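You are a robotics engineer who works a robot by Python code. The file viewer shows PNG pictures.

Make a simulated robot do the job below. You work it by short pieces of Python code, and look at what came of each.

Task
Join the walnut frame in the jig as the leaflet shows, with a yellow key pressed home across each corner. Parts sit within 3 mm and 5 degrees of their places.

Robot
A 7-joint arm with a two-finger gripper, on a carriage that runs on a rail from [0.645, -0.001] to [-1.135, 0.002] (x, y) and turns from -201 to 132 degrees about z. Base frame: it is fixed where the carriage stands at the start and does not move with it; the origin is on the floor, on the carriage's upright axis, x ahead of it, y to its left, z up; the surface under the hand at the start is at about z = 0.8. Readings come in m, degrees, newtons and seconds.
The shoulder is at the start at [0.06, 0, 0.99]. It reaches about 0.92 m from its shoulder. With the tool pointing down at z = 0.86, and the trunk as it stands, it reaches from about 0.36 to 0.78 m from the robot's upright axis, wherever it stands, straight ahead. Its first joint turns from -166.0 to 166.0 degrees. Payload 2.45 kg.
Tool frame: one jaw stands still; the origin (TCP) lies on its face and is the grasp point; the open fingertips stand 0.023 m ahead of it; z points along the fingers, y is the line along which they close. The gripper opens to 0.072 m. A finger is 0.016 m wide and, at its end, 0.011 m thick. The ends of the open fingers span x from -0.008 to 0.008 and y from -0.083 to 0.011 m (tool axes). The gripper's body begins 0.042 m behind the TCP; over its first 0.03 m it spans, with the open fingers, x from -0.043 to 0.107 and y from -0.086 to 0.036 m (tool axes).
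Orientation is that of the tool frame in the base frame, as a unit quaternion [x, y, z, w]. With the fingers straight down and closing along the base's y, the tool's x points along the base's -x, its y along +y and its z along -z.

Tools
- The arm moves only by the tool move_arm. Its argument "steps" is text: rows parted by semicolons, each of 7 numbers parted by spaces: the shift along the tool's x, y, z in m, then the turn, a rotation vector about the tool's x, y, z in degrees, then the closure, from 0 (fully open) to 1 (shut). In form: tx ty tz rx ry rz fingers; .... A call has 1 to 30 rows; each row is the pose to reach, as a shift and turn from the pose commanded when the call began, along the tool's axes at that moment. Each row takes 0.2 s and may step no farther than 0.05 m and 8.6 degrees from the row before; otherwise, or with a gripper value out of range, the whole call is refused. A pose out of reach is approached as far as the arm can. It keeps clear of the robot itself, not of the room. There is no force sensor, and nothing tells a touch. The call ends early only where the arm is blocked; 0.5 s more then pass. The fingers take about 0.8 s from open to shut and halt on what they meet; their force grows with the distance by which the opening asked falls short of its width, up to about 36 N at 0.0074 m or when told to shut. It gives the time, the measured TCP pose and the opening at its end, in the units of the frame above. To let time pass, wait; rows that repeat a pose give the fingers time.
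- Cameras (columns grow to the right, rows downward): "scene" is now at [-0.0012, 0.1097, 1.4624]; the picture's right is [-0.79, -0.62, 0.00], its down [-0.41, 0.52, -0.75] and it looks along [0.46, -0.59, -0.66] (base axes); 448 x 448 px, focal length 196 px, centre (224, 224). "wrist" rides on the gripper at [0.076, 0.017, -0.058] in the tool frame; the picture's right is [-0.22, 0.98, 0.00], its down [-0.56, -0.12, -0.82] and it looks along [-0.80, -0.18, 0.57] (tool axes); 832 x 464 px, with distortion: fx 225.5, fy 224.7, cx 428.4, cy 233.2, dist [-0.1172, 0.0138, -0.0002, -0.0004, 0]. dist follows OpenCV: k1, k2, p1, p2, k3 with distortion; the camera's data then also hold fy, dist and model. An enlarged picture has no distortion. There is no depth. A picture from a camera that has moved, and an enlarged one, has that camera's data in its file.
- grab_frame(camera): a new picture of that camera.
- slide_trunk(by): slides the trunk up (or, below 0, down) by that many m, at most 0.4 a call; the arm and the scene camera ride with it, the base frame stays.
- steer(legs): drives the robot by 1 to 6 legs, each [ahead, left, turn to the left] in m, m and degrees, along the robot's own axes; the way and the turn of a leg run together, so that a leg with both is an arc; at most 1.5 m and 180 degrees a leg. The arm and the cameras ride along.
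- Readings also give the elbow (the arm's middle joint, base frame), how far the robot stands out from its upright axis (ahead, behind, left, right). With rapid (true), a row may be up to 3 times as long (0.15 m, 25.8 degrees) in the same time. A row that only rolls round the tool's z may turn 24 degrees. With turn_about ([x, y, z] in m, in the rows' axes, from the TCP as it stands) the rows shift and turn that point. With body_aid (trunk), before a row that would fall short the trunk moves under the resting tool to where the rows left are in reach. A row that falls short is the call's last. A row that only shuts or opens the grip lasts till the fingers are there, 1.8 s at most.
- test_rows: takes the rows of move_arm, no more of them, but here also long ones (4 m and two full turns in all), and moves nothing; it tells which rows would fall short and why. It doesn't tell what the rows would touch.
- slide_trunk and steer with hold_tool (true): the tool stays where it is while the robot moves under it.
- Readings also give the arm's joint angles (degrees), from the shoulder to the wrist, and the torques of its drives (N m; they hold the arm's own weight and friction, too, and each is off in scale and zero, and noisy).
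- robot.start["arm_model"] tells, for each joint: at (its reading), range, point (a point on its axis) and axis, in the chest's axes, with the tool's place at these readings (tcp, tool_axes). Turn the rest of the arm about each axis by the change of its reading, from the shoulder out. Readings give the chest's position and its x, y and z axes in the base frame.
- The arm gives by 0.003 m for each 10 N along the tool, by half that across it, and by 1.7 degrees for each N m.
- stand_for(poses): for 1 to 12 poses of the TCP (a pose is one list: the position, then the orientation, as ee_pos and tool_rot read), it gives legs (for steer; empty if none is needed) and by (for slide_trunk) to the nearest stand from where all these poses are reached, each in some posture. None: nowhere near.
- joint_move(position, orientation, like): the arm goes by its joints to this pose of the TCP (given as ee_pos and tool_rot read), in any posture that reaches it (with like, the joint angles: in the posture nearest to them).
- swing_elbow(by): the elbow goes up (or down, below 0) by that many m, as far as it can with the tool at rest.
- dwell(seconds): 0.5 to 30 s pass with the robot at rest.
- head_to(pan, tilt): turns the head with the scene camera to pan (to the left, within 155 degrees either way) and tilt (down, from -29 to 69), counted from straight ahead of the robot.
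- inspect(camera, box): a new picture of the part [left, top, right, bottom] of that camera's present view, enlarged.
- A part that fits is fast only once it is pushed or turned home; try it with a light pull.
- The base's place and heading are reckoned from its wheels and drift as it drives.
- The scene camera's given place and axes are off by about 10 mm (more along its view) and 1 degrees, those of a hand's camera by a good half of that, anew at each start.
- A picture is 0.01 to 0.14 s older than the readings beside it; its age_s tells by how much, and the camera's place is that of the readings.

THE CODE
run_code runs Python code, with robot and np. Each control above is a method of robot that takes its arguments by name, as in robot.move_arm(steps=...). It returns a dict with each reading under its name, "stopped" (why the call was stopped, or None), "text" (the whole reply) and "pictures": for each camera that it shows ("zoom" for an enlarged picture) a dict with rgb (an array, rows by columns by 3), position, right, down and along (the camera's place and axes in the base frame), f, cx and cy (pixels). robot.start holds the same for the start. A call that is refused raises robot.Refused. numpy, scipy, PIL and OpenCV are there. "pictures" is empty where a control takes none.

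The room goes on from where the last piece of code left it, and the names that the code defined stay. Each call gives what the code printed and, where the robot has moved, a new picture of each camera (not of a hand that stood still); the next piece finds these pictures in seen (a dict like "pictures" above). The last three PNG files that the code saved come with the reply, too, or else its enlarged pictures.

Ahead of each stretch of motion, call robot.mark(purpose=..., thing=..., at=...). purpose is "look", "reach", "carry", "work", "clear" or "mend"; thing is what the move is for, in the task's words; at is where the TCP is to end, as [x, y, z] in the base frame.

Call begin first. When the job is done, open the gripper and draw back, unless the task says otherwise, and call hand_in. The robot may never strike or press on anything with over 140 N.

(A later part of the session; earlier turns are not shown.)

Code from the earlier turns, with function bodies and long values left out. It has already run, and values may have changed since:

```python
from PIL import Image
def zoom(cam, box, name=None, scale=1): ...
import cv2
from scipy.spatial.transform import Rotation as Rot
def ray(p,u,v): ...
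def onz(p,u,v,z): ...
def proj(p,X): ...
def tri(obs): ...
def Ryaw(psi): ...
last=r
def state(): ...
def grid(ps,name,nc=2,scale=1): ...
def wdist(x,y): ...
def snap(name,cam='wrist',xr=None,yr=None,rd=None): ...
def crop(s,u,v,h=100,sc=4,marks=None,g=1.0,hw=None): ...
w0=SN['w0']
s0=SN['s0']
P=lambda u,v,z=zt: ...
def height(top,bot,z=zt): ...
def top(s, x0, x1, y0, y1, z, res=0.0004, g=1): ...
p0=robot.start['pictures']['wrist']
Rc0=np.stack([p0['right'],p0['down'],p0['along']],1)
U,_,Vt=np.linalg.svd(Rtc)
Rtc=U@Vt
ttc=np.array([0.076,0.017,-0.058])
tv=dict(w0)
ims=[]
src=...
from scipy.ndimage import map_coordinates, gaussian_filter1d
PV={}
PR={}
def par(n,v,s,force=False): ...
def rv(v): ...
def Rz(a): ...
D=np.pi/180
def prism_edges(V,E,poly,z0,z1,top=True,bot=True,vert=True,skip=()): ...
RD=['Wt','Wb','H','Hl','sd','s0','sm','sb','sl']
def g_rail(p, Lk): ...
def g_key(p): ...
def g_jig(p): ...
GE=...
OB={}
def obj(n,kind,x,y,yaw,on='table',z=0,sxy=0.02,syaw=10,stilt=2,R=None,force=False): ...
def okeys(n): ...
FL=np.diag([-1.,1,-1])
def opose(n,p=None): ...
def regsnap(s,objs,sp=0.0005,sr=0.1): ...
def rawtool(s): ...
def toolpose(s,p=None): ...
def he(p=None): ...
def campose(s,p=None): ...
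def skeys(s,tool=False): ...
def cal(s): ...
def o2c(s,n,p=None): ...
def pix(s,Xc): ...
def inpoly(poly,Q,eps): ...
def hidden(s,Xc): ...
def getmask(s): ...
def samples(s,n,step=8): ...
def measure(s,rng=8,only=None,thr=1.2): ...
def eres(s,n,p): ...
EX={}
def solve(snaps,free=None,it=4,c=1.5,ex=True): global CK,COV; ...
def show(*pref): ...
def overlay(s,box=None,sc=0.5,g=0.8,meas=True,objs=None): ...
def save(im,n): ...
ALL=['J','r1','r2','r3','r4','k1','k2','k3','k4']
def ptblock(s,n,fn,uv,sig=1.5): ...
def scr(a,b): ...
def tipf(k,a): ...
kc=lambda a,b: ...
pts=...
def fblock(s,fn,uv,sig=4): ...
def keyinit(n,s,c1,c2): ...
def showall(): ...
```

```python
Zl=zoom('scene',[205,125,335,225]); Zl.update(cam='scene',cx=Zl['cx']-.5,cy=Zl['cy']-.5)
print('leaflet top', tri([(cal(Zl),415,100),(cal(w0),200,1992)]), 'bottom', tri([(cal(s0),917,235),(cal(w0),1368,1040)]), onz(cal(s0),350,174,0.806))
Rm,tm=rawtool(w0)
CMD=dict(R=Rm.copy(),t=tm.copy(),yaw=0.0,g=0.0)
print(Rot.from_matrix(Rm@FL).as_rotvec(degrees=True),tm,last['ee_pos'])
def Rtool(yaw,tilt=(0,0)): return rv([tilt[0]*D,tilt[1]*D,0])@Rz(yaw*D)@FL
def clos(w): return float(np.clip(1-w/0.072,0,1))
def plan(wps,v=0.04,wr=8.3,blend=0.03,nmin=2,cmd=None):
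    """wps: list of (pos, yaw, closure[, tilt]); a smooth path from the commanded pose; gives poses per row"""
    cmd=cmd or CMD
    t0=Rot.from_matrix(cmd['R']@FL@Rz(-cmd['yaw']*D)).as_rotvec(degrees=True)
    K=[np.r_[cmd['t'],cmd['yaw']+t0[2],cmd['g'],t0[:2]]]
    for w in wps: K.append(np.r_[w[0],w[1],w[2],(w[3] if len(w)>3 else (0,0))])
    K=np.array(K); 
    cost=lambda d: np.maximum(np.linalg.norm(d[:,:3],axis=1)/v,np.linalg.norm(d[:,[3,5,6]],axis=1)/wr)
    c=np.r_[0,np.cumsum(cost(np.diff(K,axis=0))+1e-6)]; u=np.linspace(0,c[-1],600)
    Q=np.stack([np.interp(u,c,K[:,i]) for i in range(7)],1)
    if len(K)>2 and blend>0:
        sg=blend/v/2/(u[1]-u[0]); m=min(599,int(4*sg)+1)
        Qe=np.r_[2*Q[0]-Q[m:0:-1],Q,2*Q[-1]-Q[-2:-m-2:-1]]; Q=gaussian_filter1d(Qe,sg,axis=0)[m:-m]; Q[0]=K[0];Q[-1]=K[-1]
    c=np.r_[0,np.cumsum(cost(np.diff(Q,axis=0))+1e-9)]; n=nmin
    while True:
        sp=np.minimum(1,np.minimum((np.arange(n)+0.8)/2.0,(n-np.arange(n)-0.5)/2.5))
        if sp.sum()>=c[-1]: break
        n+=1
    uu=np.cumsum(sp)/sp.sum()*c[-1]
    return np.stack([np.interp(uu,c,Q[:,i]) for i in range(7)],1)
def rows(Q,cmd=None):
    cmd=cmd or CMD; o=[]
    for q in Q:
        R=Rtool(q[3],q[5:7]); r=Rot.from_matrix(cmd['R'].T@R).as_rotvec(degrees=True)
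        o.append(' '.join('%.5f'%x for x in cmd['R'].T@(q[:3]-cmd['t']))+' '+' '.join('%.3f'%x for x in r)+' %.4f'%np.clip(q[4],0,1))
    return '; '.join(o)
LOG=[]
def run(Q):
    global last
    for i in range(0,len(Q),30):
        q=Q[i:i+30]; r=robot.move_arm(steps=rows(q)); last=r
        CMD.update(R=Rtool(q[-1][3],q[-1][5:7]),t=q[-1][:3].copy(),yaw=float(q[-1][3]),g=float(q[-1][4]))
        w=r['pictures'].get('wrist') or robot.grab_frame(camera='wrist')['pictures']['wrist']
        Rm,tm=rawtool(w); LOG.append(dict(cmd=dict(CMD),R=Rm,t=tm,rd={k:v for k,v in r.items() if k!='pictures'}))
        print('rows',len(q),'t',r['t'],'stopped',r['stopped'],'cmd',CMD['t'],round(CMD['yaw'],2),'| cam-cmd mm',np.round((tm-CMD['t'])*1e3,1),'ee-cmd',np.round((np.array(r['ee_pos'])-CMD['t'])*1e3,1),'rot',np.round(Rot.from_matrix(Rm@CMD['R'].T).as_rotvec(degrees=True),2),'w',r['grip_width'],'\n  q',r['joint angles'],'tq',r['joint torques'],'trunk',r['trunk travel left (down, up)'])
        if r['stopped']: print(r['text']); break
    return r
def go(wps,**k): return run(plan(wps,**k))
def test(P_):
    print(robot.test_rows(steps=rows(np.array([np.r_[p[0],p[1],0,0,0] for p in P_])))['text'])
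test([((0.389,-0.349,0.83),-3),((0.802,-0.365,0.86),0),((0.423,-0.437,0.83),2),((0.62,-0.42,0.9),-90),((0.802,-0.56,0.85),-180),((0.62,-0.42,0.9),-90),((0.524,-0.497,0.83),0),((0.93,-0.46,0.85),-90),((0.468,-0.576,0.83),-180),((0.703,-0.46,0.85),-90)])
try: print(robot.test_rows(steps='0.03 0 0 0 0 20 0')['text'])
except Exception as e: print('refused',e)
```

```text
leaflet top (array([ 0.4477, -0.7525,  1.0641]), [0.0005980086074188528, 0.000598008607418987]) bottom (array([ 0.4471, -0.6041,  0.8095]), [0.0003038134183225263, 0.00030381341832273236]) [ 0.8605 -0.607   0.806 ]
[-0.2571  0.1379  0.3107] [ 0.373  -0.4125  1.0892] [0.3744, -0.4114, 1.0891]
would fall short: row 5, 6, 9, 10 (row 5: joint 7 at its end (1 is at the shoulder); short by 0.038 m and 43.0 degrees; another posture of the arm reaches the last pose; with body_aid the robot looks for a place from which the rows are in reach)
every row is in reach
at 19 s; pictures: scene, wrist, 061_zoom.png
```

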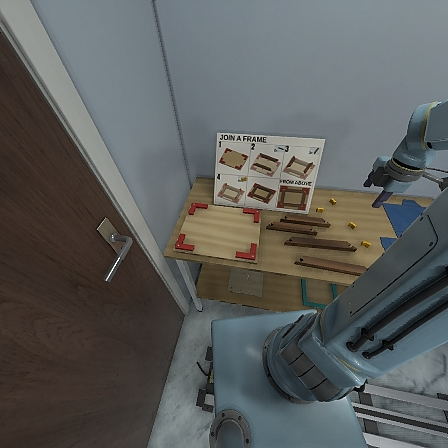

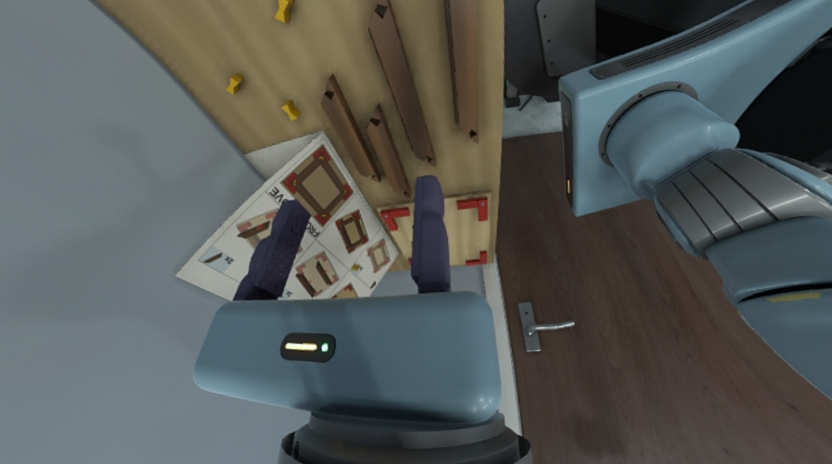

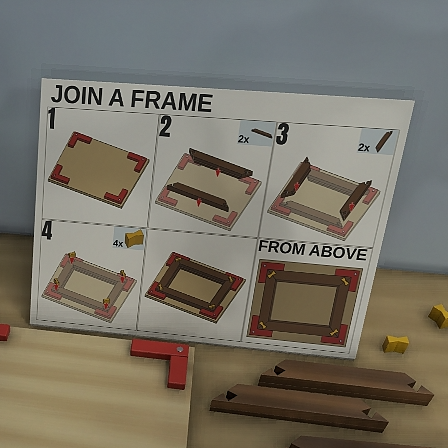

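```python
def rows(Q,cmd=None):
    cmd=cmd or CMD; o=[]
    for q in Q:
        R=Rtool(q[3],q[5:7]); r=Rot.from_matrix(cmd['R'].T@R).as_rotvec(degrees=True)
        want=-(q[3]-cmd['yaw']); a=np.linalg.norm(r)
        if a>1e-6: r=min([r,r*(a-360)/a],key=lambda x:abs(x[2]-want))
        o.append(' '.join('%.5f'%x for x in cmd['R'].T@(q[:3]-cmd['t']))+' '+' '.join('%.3f'%x for x in r)+' %.4f'%np.clip(q[4],0,1))
    return '; '.join(o)
test([((0.389,-0.349,0.83),-3),((0.802,-0.365,0.86),0),((0.423,-0.437,0.83),2),((0.62,-0.42,0.9),-90),((0.802,-0.56,0.85),-180),((0.62,-0.42,0.9),-90),((0.524,-0.497,0.83),0),((0.93,-0.46,0.85),-90),((0.468,-0.576,0.83),-180),((0.703,-0.46,0.85),-90)])
def opt(n,loc):
    R,t=opose(n); return R@np.array(loc,float)+t
tgt=opt('r1',(0,0.003,PV['H']+0.023+0.022)); print(tgt)
Q=plan([(tgt,PV['r1_a']/D,clos(0.046))]); print(Q)
robot.mark(purpose='reach', thing='first long walnut rail', at=[0.389,-0.349,0.836])
r=run(Q)
```

```text
every row is in reach
[ 0.3895 -0.3473  0.8703]
[[ 0.374  -0.4083  1.0748  0.1025  0.0237 -0.2402  0.1288]
 [ 0.3765 -0.3986  1.0426 -0.366   0.077  -0.2023  0.1085]
 [ 0.3792 -0.388   1.0067 -0.8866  0.1362 -0.1602  0.0859]
 [ 0.3819 -0.3773  0.9708 -1.4072  0.1954 -0.118   0.0633]
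 [ 0.3846 -0.3666  0.9349 -1.9278  0.2546 -0.0759  0.0407]
 [ 0.3873 -0.3559  0.899  -2.4483  0.3138 -0.0337  0.0181]
 [ 0.389  -0.3495  0.8775 -2.7607  0.3493 -0.0084  0.0045]
 [ 0.3895 -0.3473  0.8703 -2.8648  0.3611  0.      0.    ]]
rows 8 t 20.8 stopped None cmd [ 0.3895 -0.3473  0.8703] -2.86 | cam-cmd mm [ 0.2 -3.5  0.7] ee-cmd [-0.3 -2.4  0.3] rot [ 0.14 -0.12 -0.11] w 0.0465 
  q [50.7, 22.7, 10.5, 140.0, -18.1, 21.2, -105.7] tq [0.09, -15.6, 0.82, -3.69, -0.02, -0.08, -0.04] trunk [-0.473, 0.117]
at 21 s; pictures: scene, wrist
```

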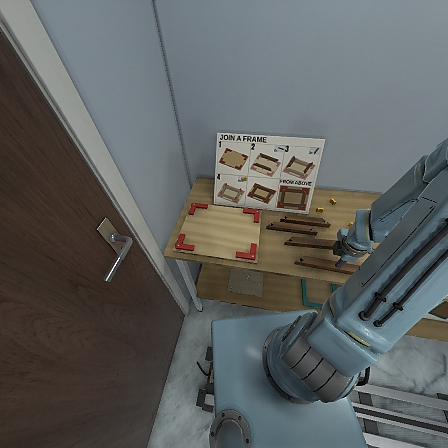

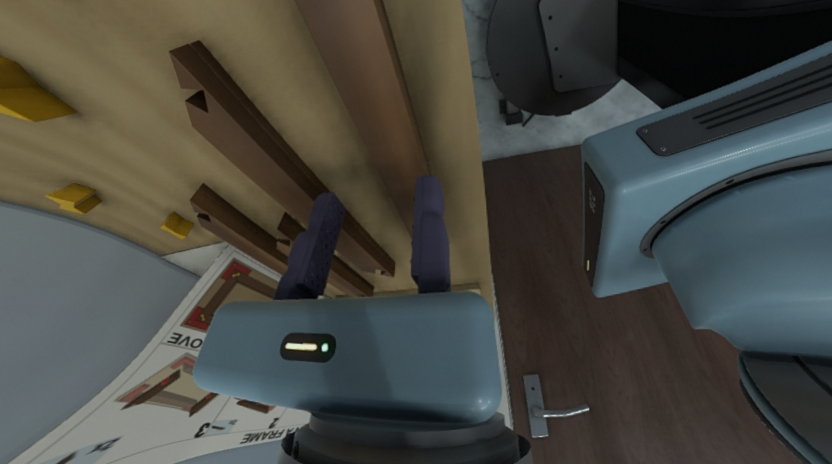

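```python
w1=snap('w1',xr=(-1.7,0.55),yr=(-1.25,0.25)); regsnap(w1,ALL)
s1=snap('s1','scene'); 
w1['masks']=[[(int(w1['cx']+a),int(w1['cy']+b)) for a,b in [(-125,-370),(145,-370),(175,340),(-125,340)]]]
measure(w1,25,thr=2); print(solve([w0,s0,w1],c=4))
for rng in (12,6,4):
    for s in (w0,s0,w1): measure(s,rng if s is w1 else 4)
    print(solve([w0,s0,w1]))
showall(); show('J_','r1_','w0_','w1_')
save(overlay(w1,sc=0.6),'a.png'); save(s1['rgb'],'b.png')
```

```text
0.5751001184783964
0.46328913472404026
0.44583098565146584
0.4252220449676809
he_r0 -0.14 (0.08); he_t0 3.99 (0.71); he_r1 0.26 (0.26); he_t1 1.78 (0.51); he_r2 -0.27 (0.18); he_t2 -7.54 (1.55)
sc_r0 -0.64 (0.04); sc_t0 2.26 (2.66); sc_r1 -0.84 (0.20); sc_t1 -0.01 (1.75); sc_r2 1.22 (0.24); sc_t2 8.46 (2.70)

zt 799.48 (1.38); LL 258.27 (0.79); LS 198.47 (0.62); Wt 29.68 (0.11); Wb 35.80 (0.17); H 21.46 (0.10); Hl 7.11 (0.26); sd 13.53 (0.13); s0 21.50 (0.08); sm 7.21 (0.08); sb 14.23 (0.11); sl 12.71 (0.05); 
kl 24.52 (0.09); kw 12.23 (0.07); km 5.94 (0.08); kh 19.30 (0.09); 
JX 260.98 (0.87); JY 200.91 (0.66); jb 12.65 (0.23); jh 10.37 (0.15); jw 20.68 (0.14); jl 50.37 (0.23); jl2 45.42 (0.20); jm 28.52 (0.17); 
fw 7.49 (0.27); fd -0.05 (0.38); fz 23.02 (0.40); 
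J_x 809.27 (1.86); J_y -463.65 (2.52); J_a -0.24 (0.31)
r1_x 390.70 (1.16); r1_y -350.24 (0.85); r1_a -2.91 (0.31)
w0_t0 0.15 (0.40); w0_r0 -0.20 (0.07); w0_t1 -0.46 (0.38); w0_r1 0.20 (0.07); w0_t2 -0.26 (0.48); w0_r2 0.01 (0.07)
w1_t0 -0.15 (0.40); w1_r0 0.20 (0.07); w1_t1 0.47 (0.38); w1_r1 -0.21 (0.07); w1_t2 0.28 (0.48); w1_r2 -0.02 (0.07)
at 21 s; pictures: a.png, b.png
```

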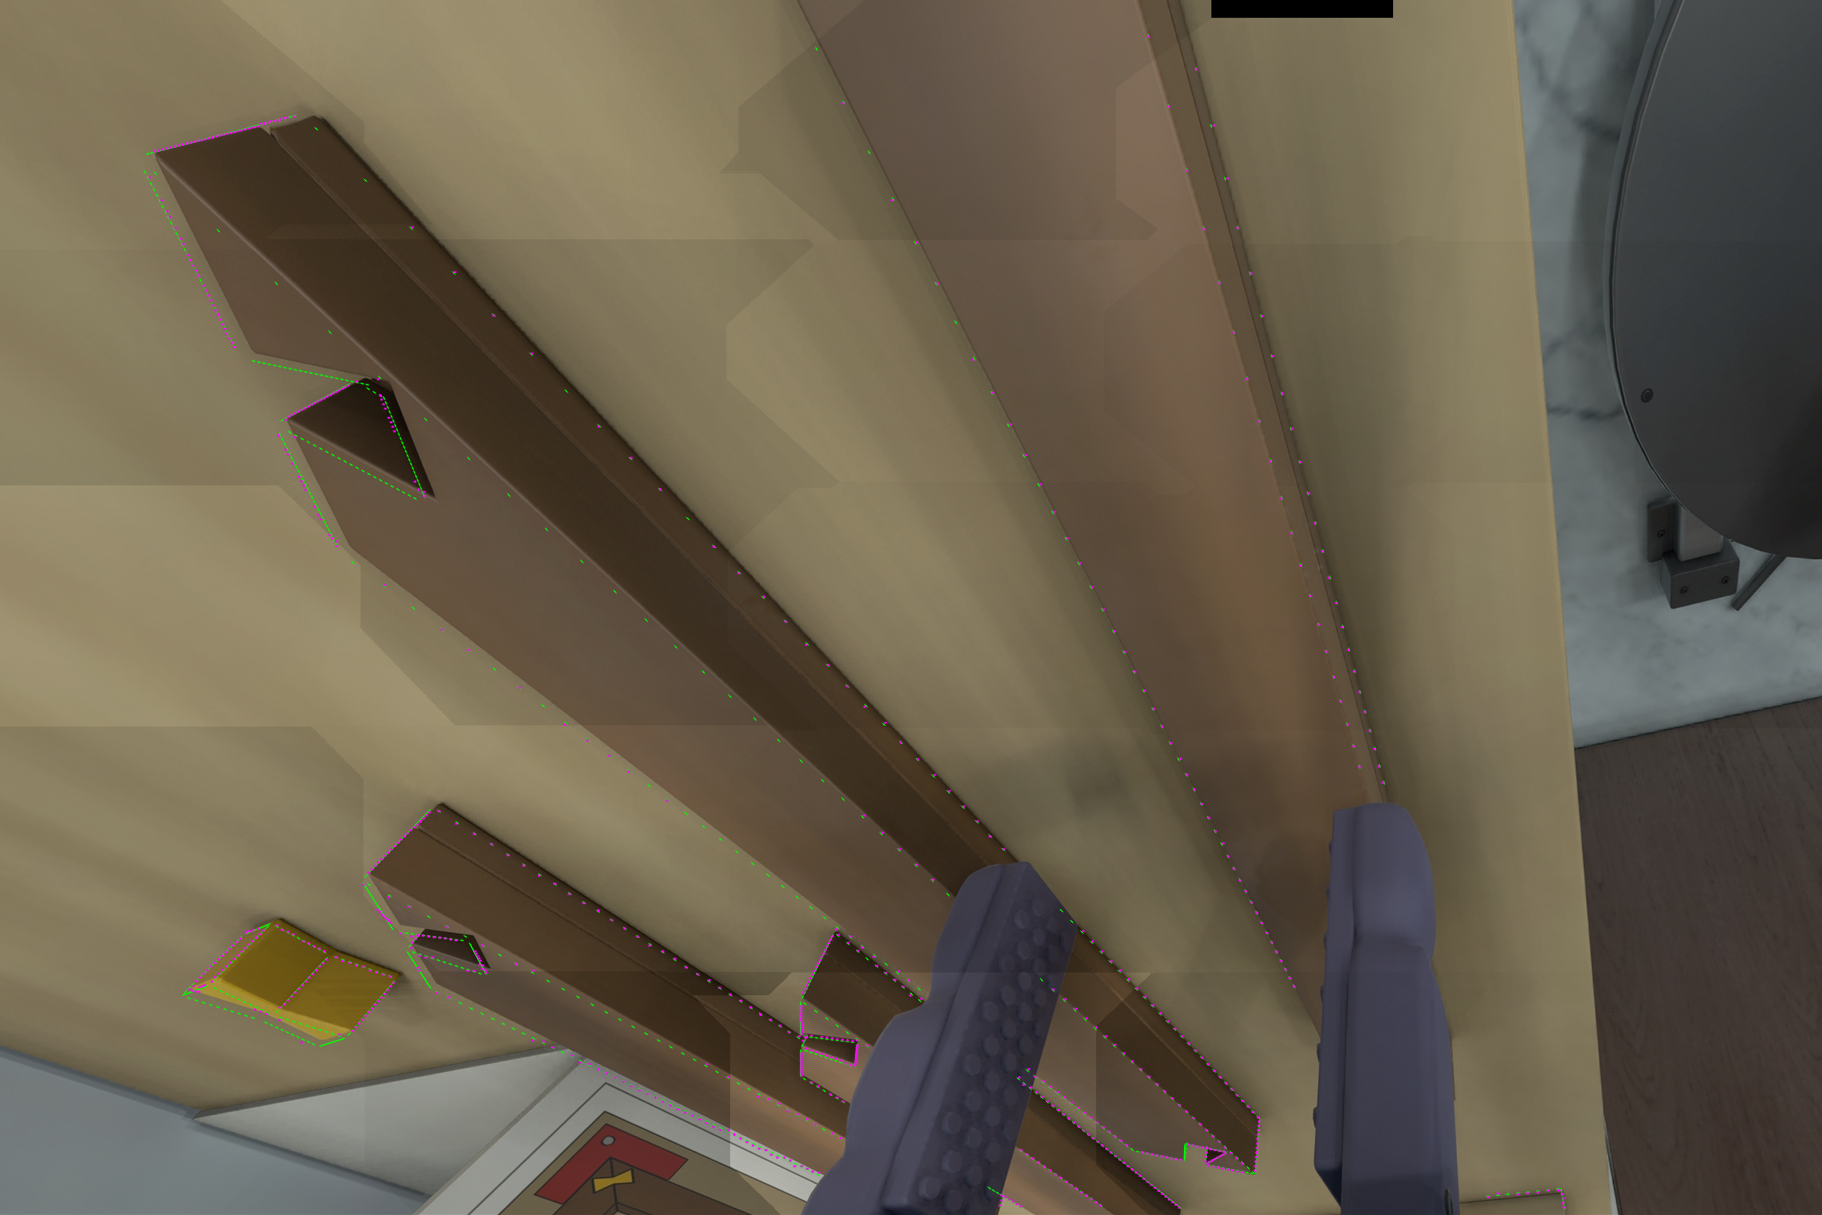

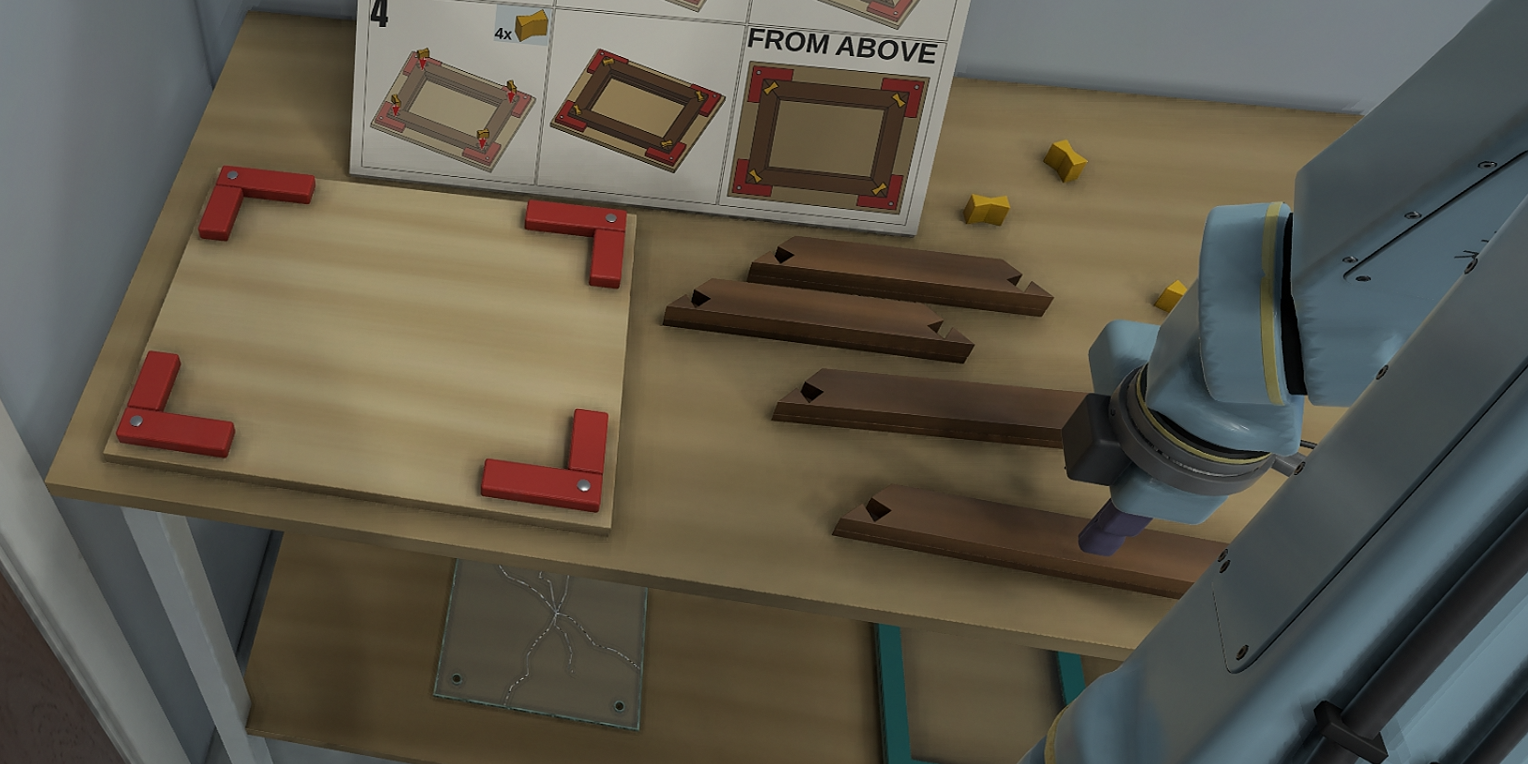

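```python
for s in (w0,w1):
    for i in range(3):
        PR['%s_t%d'%(s['name'],i)]=(0,0.0007); PR['%s_r%d'%(s['name'],i)]=(0,0.2*D)
for rng,c in ((25,6),(20,4),(14,3),(8,2),(5,1.5),(4,1.5)):
    for s in (w0,s0,w1): measure(s,rng if s is w1 else 4,thr=1.2 if rng<10 else 2)
    print(solve([w0,s0,w1],c=c))
showall(); show('J_','r1_','w0_','w1_')
save(overlay(w1,sc=0.6),'a.png')
```

```text
0.3832280027244821
0.3563822466202944
0.3392781638358369
0.3143711043449253
0.3008076795430424
0.298490568253799
he_r0 0.05 (0.14); he_t0 4.28 (0.76); he_r1 0.16 (0.29); he_t1 2.01 (0.58); he_r2 -0.47 (0.20); he_t2 -7.36 (1.56)
sc_r0 -0.64 (0.04); sc_t0 2.50 (3.08); sc_r1 -0.88 (0.22); sc_t1 0.41 (1.93); sc_r2 1.18 (0.26); sc_t2 8.35 (3.11)

zt 798.69 (1.57); LL 258.48 (1.05); LS 198.62 (0.82); Wt 29.74 (0.13); Wb 35.81 (0.19); H 21.55 (0.11); Hl 7.28 (0.26); sd 13.55 (0.11); s0 21.51 (0.10); sm 7.23 (0.07); sb 14.18 (0.11); sl 12.73 (0.06); 
kl 24.54 (0.11); kw 12.26 (0.08); km 5.99 (0.08); kh 19.23 (0.10); 
JX 261.19 (1.12); JY 201.06 (0.85); jb 12.64 (0.23); jh 10.39 (0.15); jw 20.70 (0.15); jl 50.41 (0.26); jl2 45.45 (0.24); jm 28.62 (0.19); 
fw 7.52 (0.27); fd -0.04 (0.38); fz 23.02 (0.40); 
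J_x 809.54 (2.33); J_y -463.63 (2.78); J_a -0.19 (0.34)
r1_x 390.54 (1.24); r1_y -350.44 (0.92); r1_a -2.87 (0.34)
w0_t0 -0.07 (0.54); w0_r0 -0.02 (0.14); w0_t1 -0.71 (0.52); w0_r1 -0.03 (0.14); w0_t2 -0.51 (0.66); w0_r2 0.01 (0.14)
w1_t0 0.06 (0.53); w1_r0 0.04 (0.14); w1_t1 0.73 (0.52); w1_r1 0.05 (0.14); w1_t2 0.54 (0.66); w1_r2 -0.02 (0.14)
at 21 s; pictures: a.png
```

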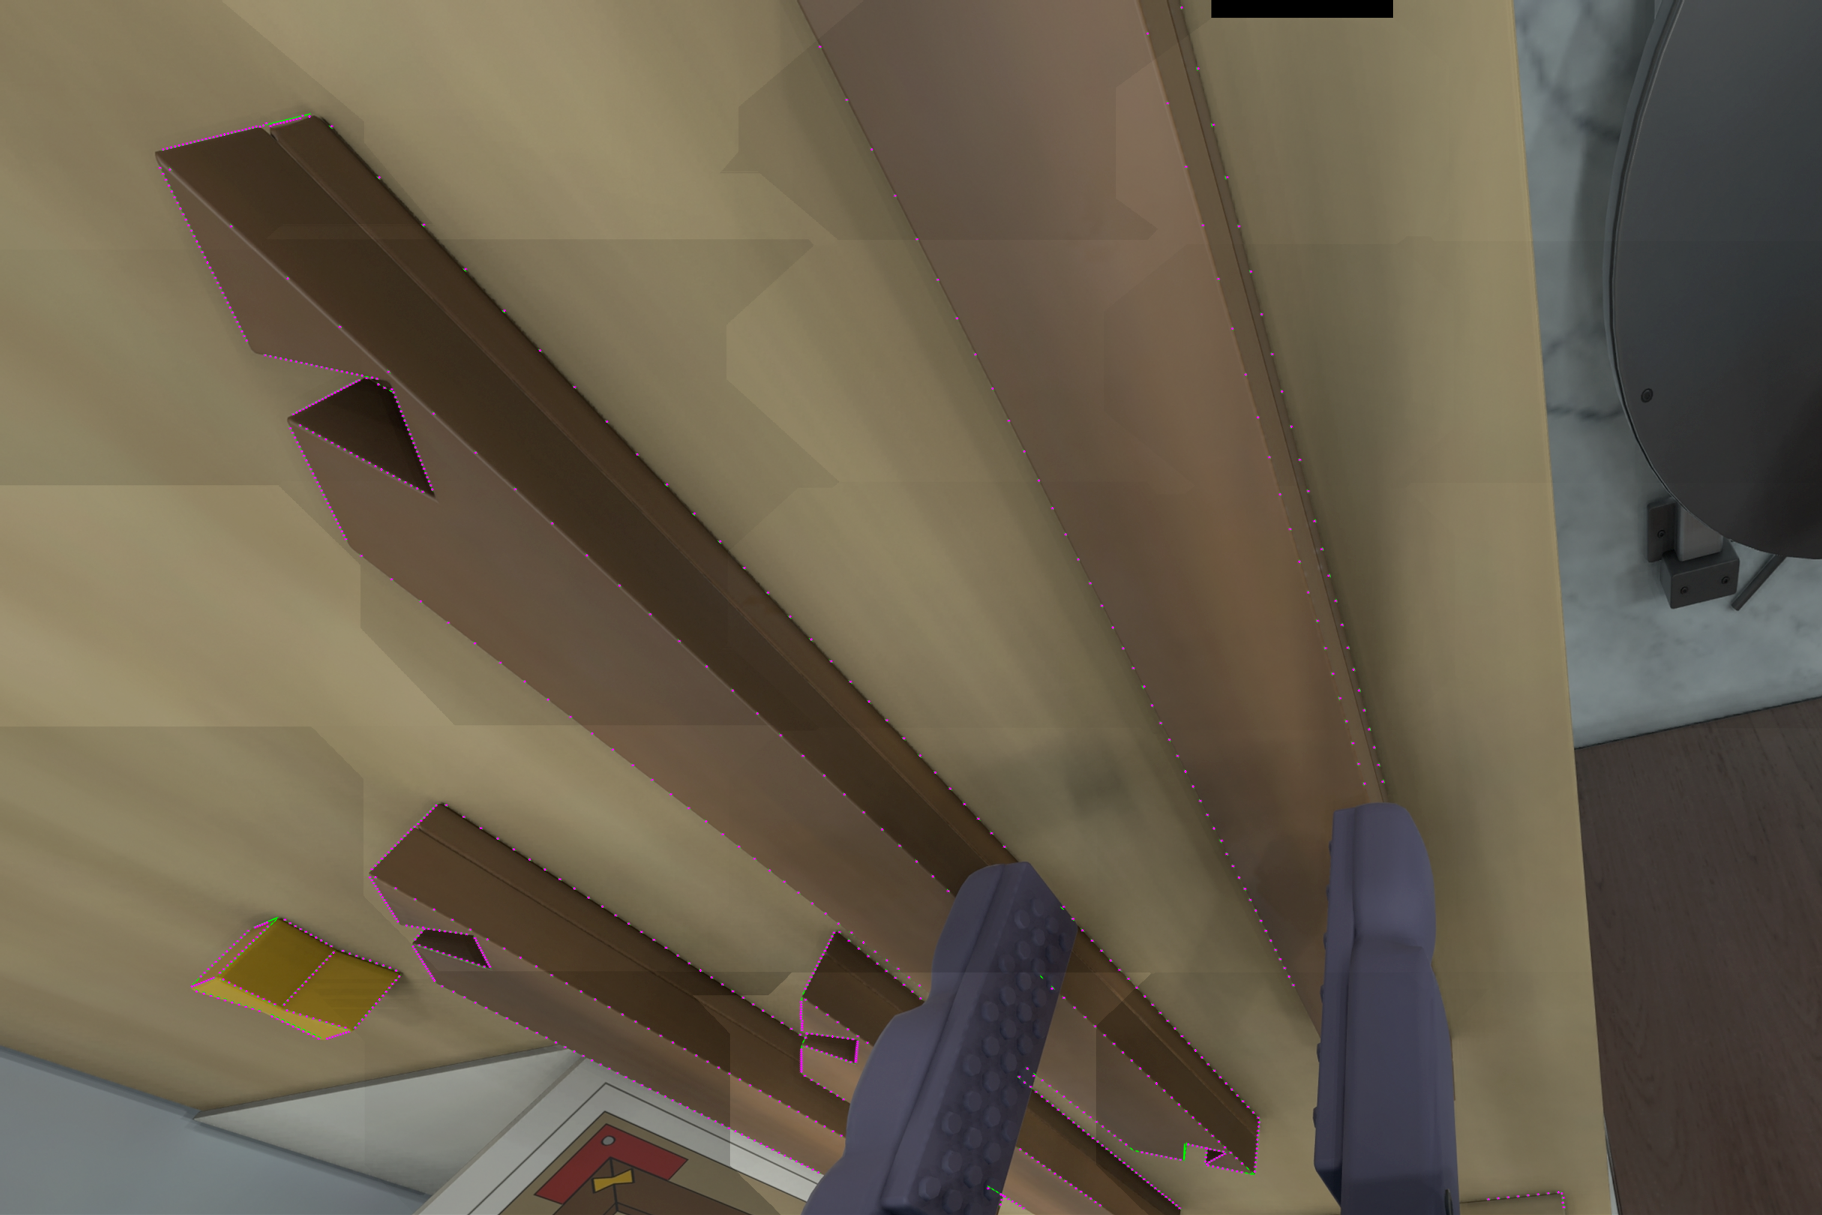

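```python
def yawtilt(R):
    M=R@FL; z=M[:,2]; ax=np.cross([0,0,1],z); tl=ax/max(np.linalg.norm(ax),1e-12)*np.arcsin(np.linalg.norm(ax))
    M2=rv(-tl)@M; return np.degrees(np.arctan2(M2[1,0],M2[0,0])),np.degrees(tl[:2])
def cmdtilt(): return yawtilt(CMD['R'])[1]
def wrap(a): return (a+180)%360-180
def bias(s):
    R,t=toolpose(s); y,tl=yawtilt(R); c=s['cmd']
    return t-c['t'],wrap(y-c['yaw']),tl-yawtilt(c['R'])[1]
w1['cmd']=dict(CMD)
b=bias(w1); print(b)
tgt=opt('r1',(0,0.0018,0.010+0.023)); print(tgt)
r=go([(tgt-b[0],PV['r1_a']/D-b[1],clos(0.046))],v=0.02)
```

```text
(array([ 0.0003, -0.0027,  0.0012]), np.float64(-0.12876434552293858), array([ 0.1792, -0.0724]))
[ 0.3906 -0.3486  0.8317]
rows 4 t 21.9 stopped None cmd [ 0.3903 -0.3459  0.8305] -2.74 | cam-cmd mm [ 1.6 -2.9 -0.7] ee-cmd [ 2.  -0.1 -1.1] rot [ 0.31 -0.09 -0.25] w 0.0465 
  q [46.5, 29.3, 5.7, 141.6, -18.9, 11.6, -100.1] tq [-0.03, -17.16, 0.42, -2.55, 0.03, -0.21, 0.0] trunk [-0.473, 0.117]
at 22 s; pictures: scene, wrist
```

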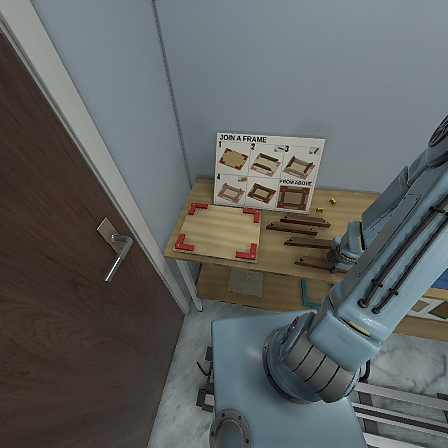

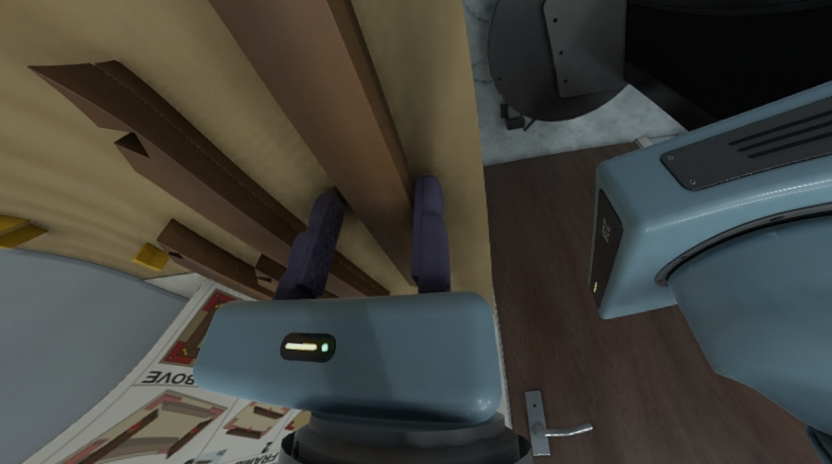

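```python
WS=[w0,s0,w1]
def fixmask(s): s['masks']=[[(int(s['cx']+a),int(s['cy']+b)) for a,b in [(-62,-358),(125,-378),(165,340),(-95,340)]]]
def look(name,objs,xr=(-1.7,0.55),yr=(-1.25,0.25)):
    s=snap(name,xr=xr,yr=yr); s['cmd']=dict(CMD); regsnap(s,objs,0.0009,0.12); fixmask(s)
    ee=np.array(s['rd']['ee_pos'])
    EX['ee_'+name]=(['%s_t%d'%(name,i) for i in range(3)]+['eo%d'%i for i in range(3)],lambda p,s=s,ee=ee:(lambda R,t:(t+R@[p['eo%d'%i] for i in range(3)]-ee)/0.0009)(*toolpose(s,p)))
    return s
for i in range(3): par('eo%d'%i,0,0.0003)
for s in (w0,w1):
    n_=s['name']; ee=np.array(s['rd']['ee_pos'])
    for i in range(3): PR['%s_t%d'%(n_,i)]=(0,0.0009); PR['%s_r%d'%(n_,i)]=(0,0.12*D)
    EX['ee_'+n_]=(['%s_t%d'%(n_,i) for i in range(3)]+['eo%d'%i for i in range(3)],lambda p,s=s,ee=ee:(lambda R,t:(t+R@[p['eo%d'%i] for i in range(3)]-ee)/0.0009)(*toolpose(s,p)))
def fitnew(s,extra=(),sched=((30,8),(30,6),(20,4),(14,3),(8,2),(5,1.5)),only=None):
    pf=tuple([s['name']+'_']+[e+'_' for e in extra])
    for rng,c in sched:
        measure(s,rng,thr=1.2 if rng<10 else 2,only=only); m=solve([s],free=lambda k:k.startswith(pf),c=c,it=3)
    measure(s,4,only=only); return m
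def glob(n=1,re=()):
    for _ in range(n):
        for s in re: measure(s,4)
        m=solve(WS,it=3)
    return m
w2=look('w2',ALL); print(fitnew(w2)); WS.append(w2); print(glob(2,[w2]))
showall(); show('J_','r1_','w0_','w1_','w2_')
def intool(s,n):
    R,t=toolpose(s); Ro,to=opose(n); U=R@FL
    return U.T@(to-t), Rot.from_matrix(U.T@Ro).as_rotvec(degrees=True)
print(intool(w2,'r1'),bias(w2))
save(overlay(w2,sc=0.6),'a.png')
```

```text
0.30198779184910396
0.29756104823575524
he_r0 0.06 (0.07); he_t0 4.23 (0.72); he_r1 0.22 (0.26); he_t1 1.99 (0.51); he_r2 -0.55 (0.18); he_t2 -7.63 (1.55)
sc_r0 -0.63 (0.04); sc_t0 2.56 (2.64); sc_r1 -0.95 (0.20); sc_t1 1.30 (1.77); sc_r2 1.09 (0.24); sc_t2 7.15 (2.75)

zt 798.23 (1.32); LL 258.83 (0.79); LS 198.89 (0.61); Wt 29.79 (0.10); Wb 35.86 (0.17); H 21.58 (0.08); Hl 7.28 (0.26); sd 13.56 (0.11); s0 21.54 (0.08); sm 7.24 (0.07); sb 14.17 (0.10); sl 12.77 (0.05); 
kl 24.63 (0.08); kw 12.28 (0.07); km 6.02 (0.08); kh 19.27 (0.07); 
JX 261.53 (0.87); JY 201.35 (0.65); jb 12.60 (0.22); jh 10.41 (0.15); jw 20.73 (0.14); jl 50.48 (0.23); jl2 45.51 (0.20); jm 28.68 (0.17); 
fw 7.56 (0.27); fd -0.00 (0.38); fz 23.02 (0.40); 
J_x 810.35 (1.85); J_y -462.71 (2.55); J_a -0.08 (0.31)
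r1_x 390.54 (1.14); r1_y -350.19 (0.87); r1_a -2.75 (0.31)
w0_t0 0.18 (0.47); w0_r0 -0.01 (0.07); w0_t1 -0.61 (0.44); w0_r1 -0.03 (0.07); w0_t2 -0.60 (0.62); w0_r2 0.03 (0.07)
w1_t0 0.14 (0.41); w1_r0 0.06 (0.07); w1_t1 0.89 (0.40); w1_r1 0.03 (0.07); w1_t2 0.12 (0.43); w1_r2 -0.00 (0.07)
w2_t0 0.22 (0.42); w2_r0 -0.05 (0.07); w2_t1 1.90 (0.41); w2_r1 0.01 (0.07); w2_t2 0.13 (0.50); w2_r2 -0.02 (0.07)

(array([-0.0015, -0.0035, -0.0317]), array([-0.2658,  0.0663,  0.254 ])) (array([ 0.0018, -0.001 , -0.0005]), np.float64(-0.2671940899292906), array([ 0.2622, -0.0796]))
at 22 s; pictures: a.png
```

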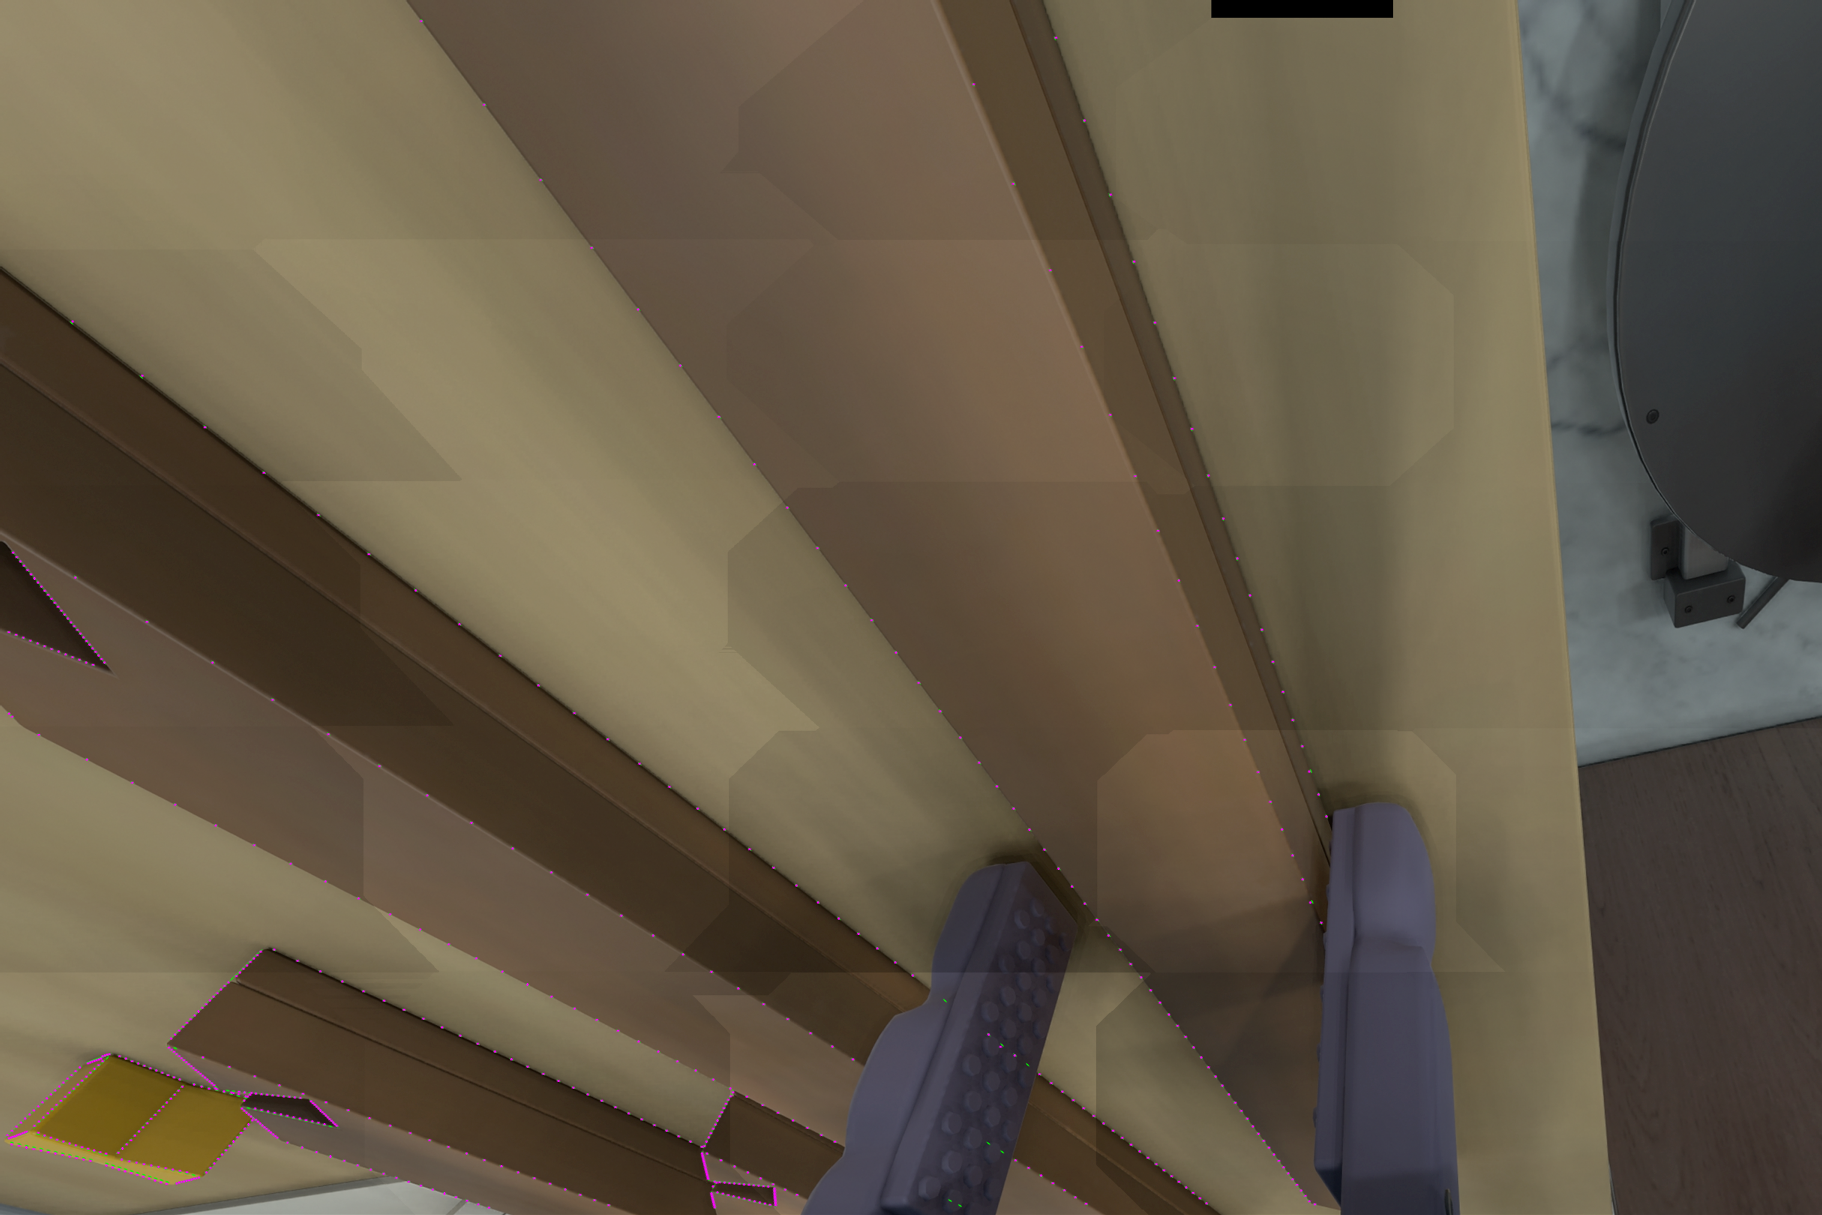

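```python
def fixmask(s):
    w=s['rd']['grip_width']; R,t=he(); ms=[]
    for y0,sg in ((0,1),(-w,-1)):
        for z0,z1,th in ((0.0235,0.002,0.0105),(0.004,-0.042,0.014)):
            X=np.array([(x,y0+sg*y,z) for x in(-.0082,.0082) for y in(-0.0005,th) for z in(z0,z1)])
            ms.append(cv2.convexHull(pix(s,(X-t)@R).astype(np.int32))[:,0])
    s['masks']=ms; s.pop('mask',None)
for s in (w0,w1,w2): fixmask(s); measure(s,4)
def grip(g,n=3,d=(0,0,0)):
    tl=cmdtilt(); Q=[]
    for i in range(n):
        f=min(1,(i+1)/max(1,n-1)); Q.append(np.r_[CMD['t']+f*np.array(d),CMD['yaw'],g,tl])
    return run(np.array(Q))
r=grip(1.0,3,(0,-0.002,0.0005))
```

```text
rows 3 t 22.6 stopped None cmd [ 0.3903 -0.3479  0.831 ] -2.74 | cam-cmd mm [-0.1 -0.1  0.9] ee-cmd [ 1.5 -1.   0.6] rot [ 0.27 -0.07 -0.17] w 0.035 
  q [46.7, 29.2, 5.9, 141.2, -18.9, 12.1, -100.3] tq [0.55, -16.77, 0.93, -3.1, -0.05, -0.08, -0.06] trunk [-0.473, 0.117]
at 23 s; pictures: scene, wrist
```

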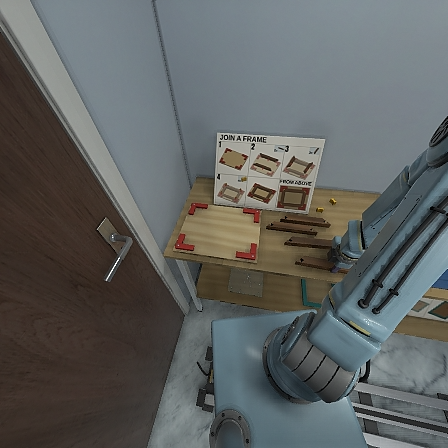

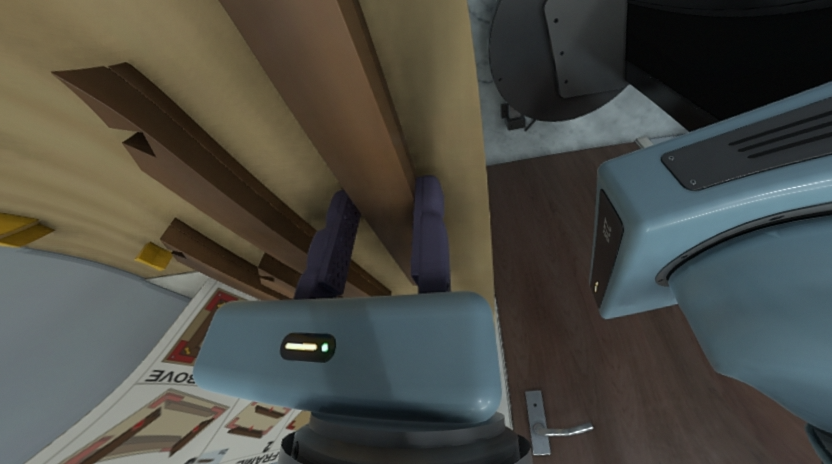

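```python
def inhand(n,src,s,dy=None,sx=0.0005):
    t,r_=intool(s,src); obj(n,OB[src]['kind'],t[0],t[1] if dy is None else dy,r_[2],on='tool',z=t[2],sxy=0.003,syaw=2,stilt=2,force=True)
    PV[n+'_b'],PV[n+'_c']=r_[0]*D,r_[1]*D; PR[n+'_x']=(t[0],sx)
inhand('h1','r1',w2,dy=0.0)
w3=look('w3',['h1']+[o for o in ALL if o!='r1']); print(fitnew(w3,['h1'])); show('h1_','w3_'); print(bias(w3))
save(overlay(w3,[1400,900,2600,2020],sc=1.3,g=0.6),'a.png')
print(robot.grab_frame(camera='wrist')['text'])
```

```text
0.2992689834140038
h1_x -1.45 (0.50); h1_y -0.68 (0.30); h1_a 0.19 (0.32); h1_z -31.41 (0.47); h1_b 0.56 (0.34); h1_c 0.14 (0.50)
w3_t0 0.54 (0.07); w3_r0 -0.04 (0.02); w3_t1 -0.33 (0.10); w3_r1 0.02 (0.03); w3_t2 -0.73 (0.10); w3_r2 -0.09 (0.02)

(array([ 0.0004, -0.0005,  0.0002]), np.float64(-0.25573289087719786), array([ 0.2257, -0.0604]))
taken
at 23 s; pictures: a.png
```

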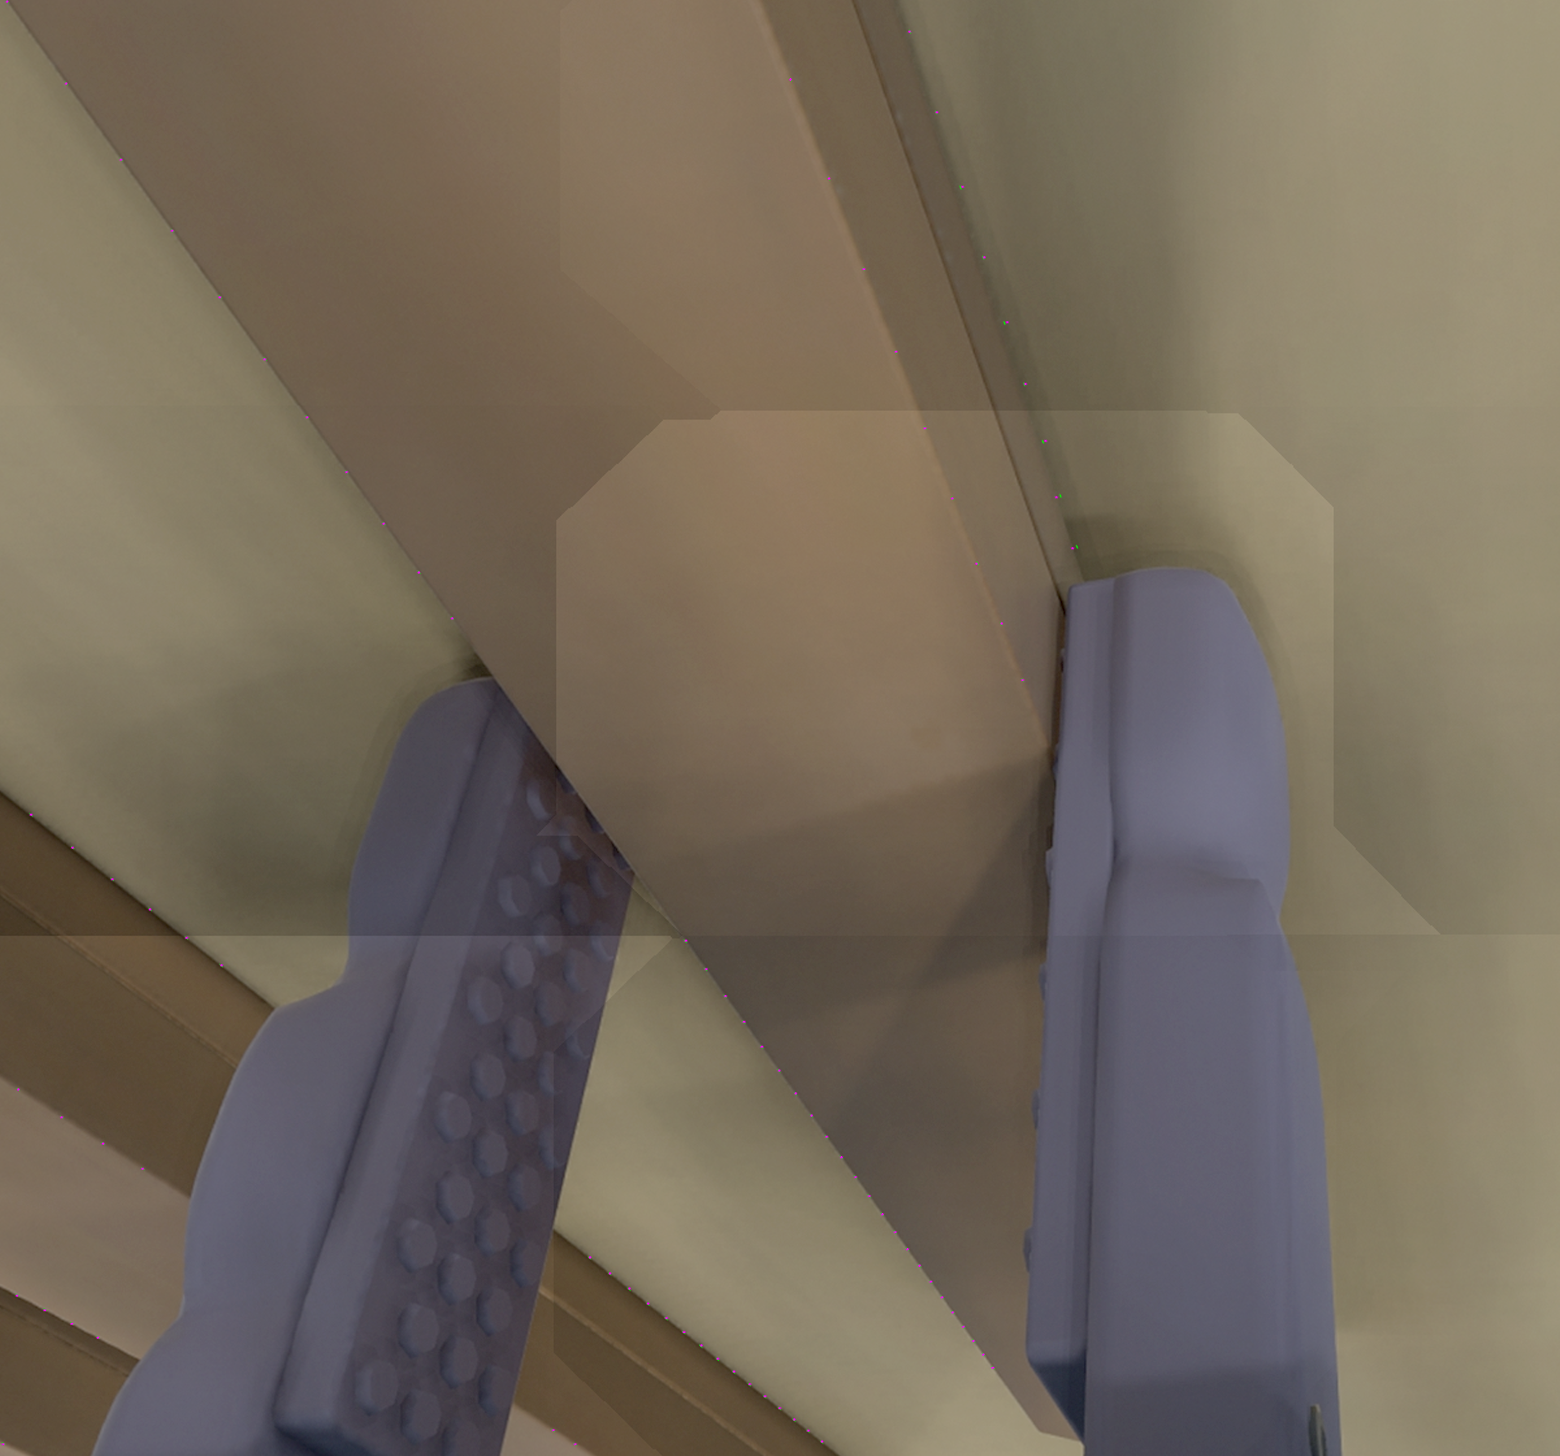

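```python
robot.mark(purpose='mend', thing='grip on the first long walnut rail', at=[0.3905,-0.349,0.834])
tl=cmdtilt(); t_=CMD['t'].copy(); y_=CMD['yaw']; up=np.array([0,0,0.0027])
Q=np.array([np.r_[t_,y_,clos(0.041),tl],np.r_[t_,y_,clos(0.041),tl],np.r_[t_+up,y_,clos(0.041),tl],np.r_[t_+up,y_,clos(0.041),tl],np.r_[t_+up,y_,1,tl],np.r_[t_+up,y_,1,tl]])
r=run(Q)
inhand('h1','r1',w3,dy=0.0); PV['h1_z']-=0.0027; PR['h1_z']=(PV['h1_z'],0.002)
w4=look('w4',['h1']+[o for o in ALL if o!='r1']); print(fitnew(w4,['h1'])); show('h1_','w4_'); print(bias(w4), intool(w4,'r1'))
save(overlay(w4,[1400,900,2600,2020],sc=1.0,g=0.6),'a.png')
```

```text
rows 6 t 24.7 stopped None cmd [ 0.3903 -0.3479  0.8337] -2.74 | cam-cmd mm [ 0.4 -0.5  0.6] ee-cmd [ 0.8  0.8 -1.2] rot [ 0.31 -0.19  0.35] w 0.0295 
  q [47.0, 28.9, 6.3, 141.1, -19.2, 12.6, -100.8] tq [0.61, -16.24, 0.9, -3.0, 0.09, -0.06, -0.03] trunk [-0.473, 0.117]
0.27220561407404575
h1_x -0.16 (0.50); h1_y -1.11 (0.25); h1_a -0.53 (0.29); h1_z -35.05 (0.43); h1_b -0.13 (0.34); h1_c 0.47 (0.48)
w4_t0 -0.12 (0.07); w4_r0 -0.06 (0.02); w4_t1 -0.00 (0.09); w4_r1 0.15 (0.03); w4_t2 -1.06 (0.10); w4_r2 -0.14 (0.02)

(array([ 0.0003, -0.0005, -0.0005]), np.float64(0.2019022328297524), array([ 0.2471, -0.0427])) (array([-0.    , -0.0019, -0.0349]), array([-0.2488,  0.0312, -0.2151]))
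at 25 s; pictures: scene, wrist, a.png
```

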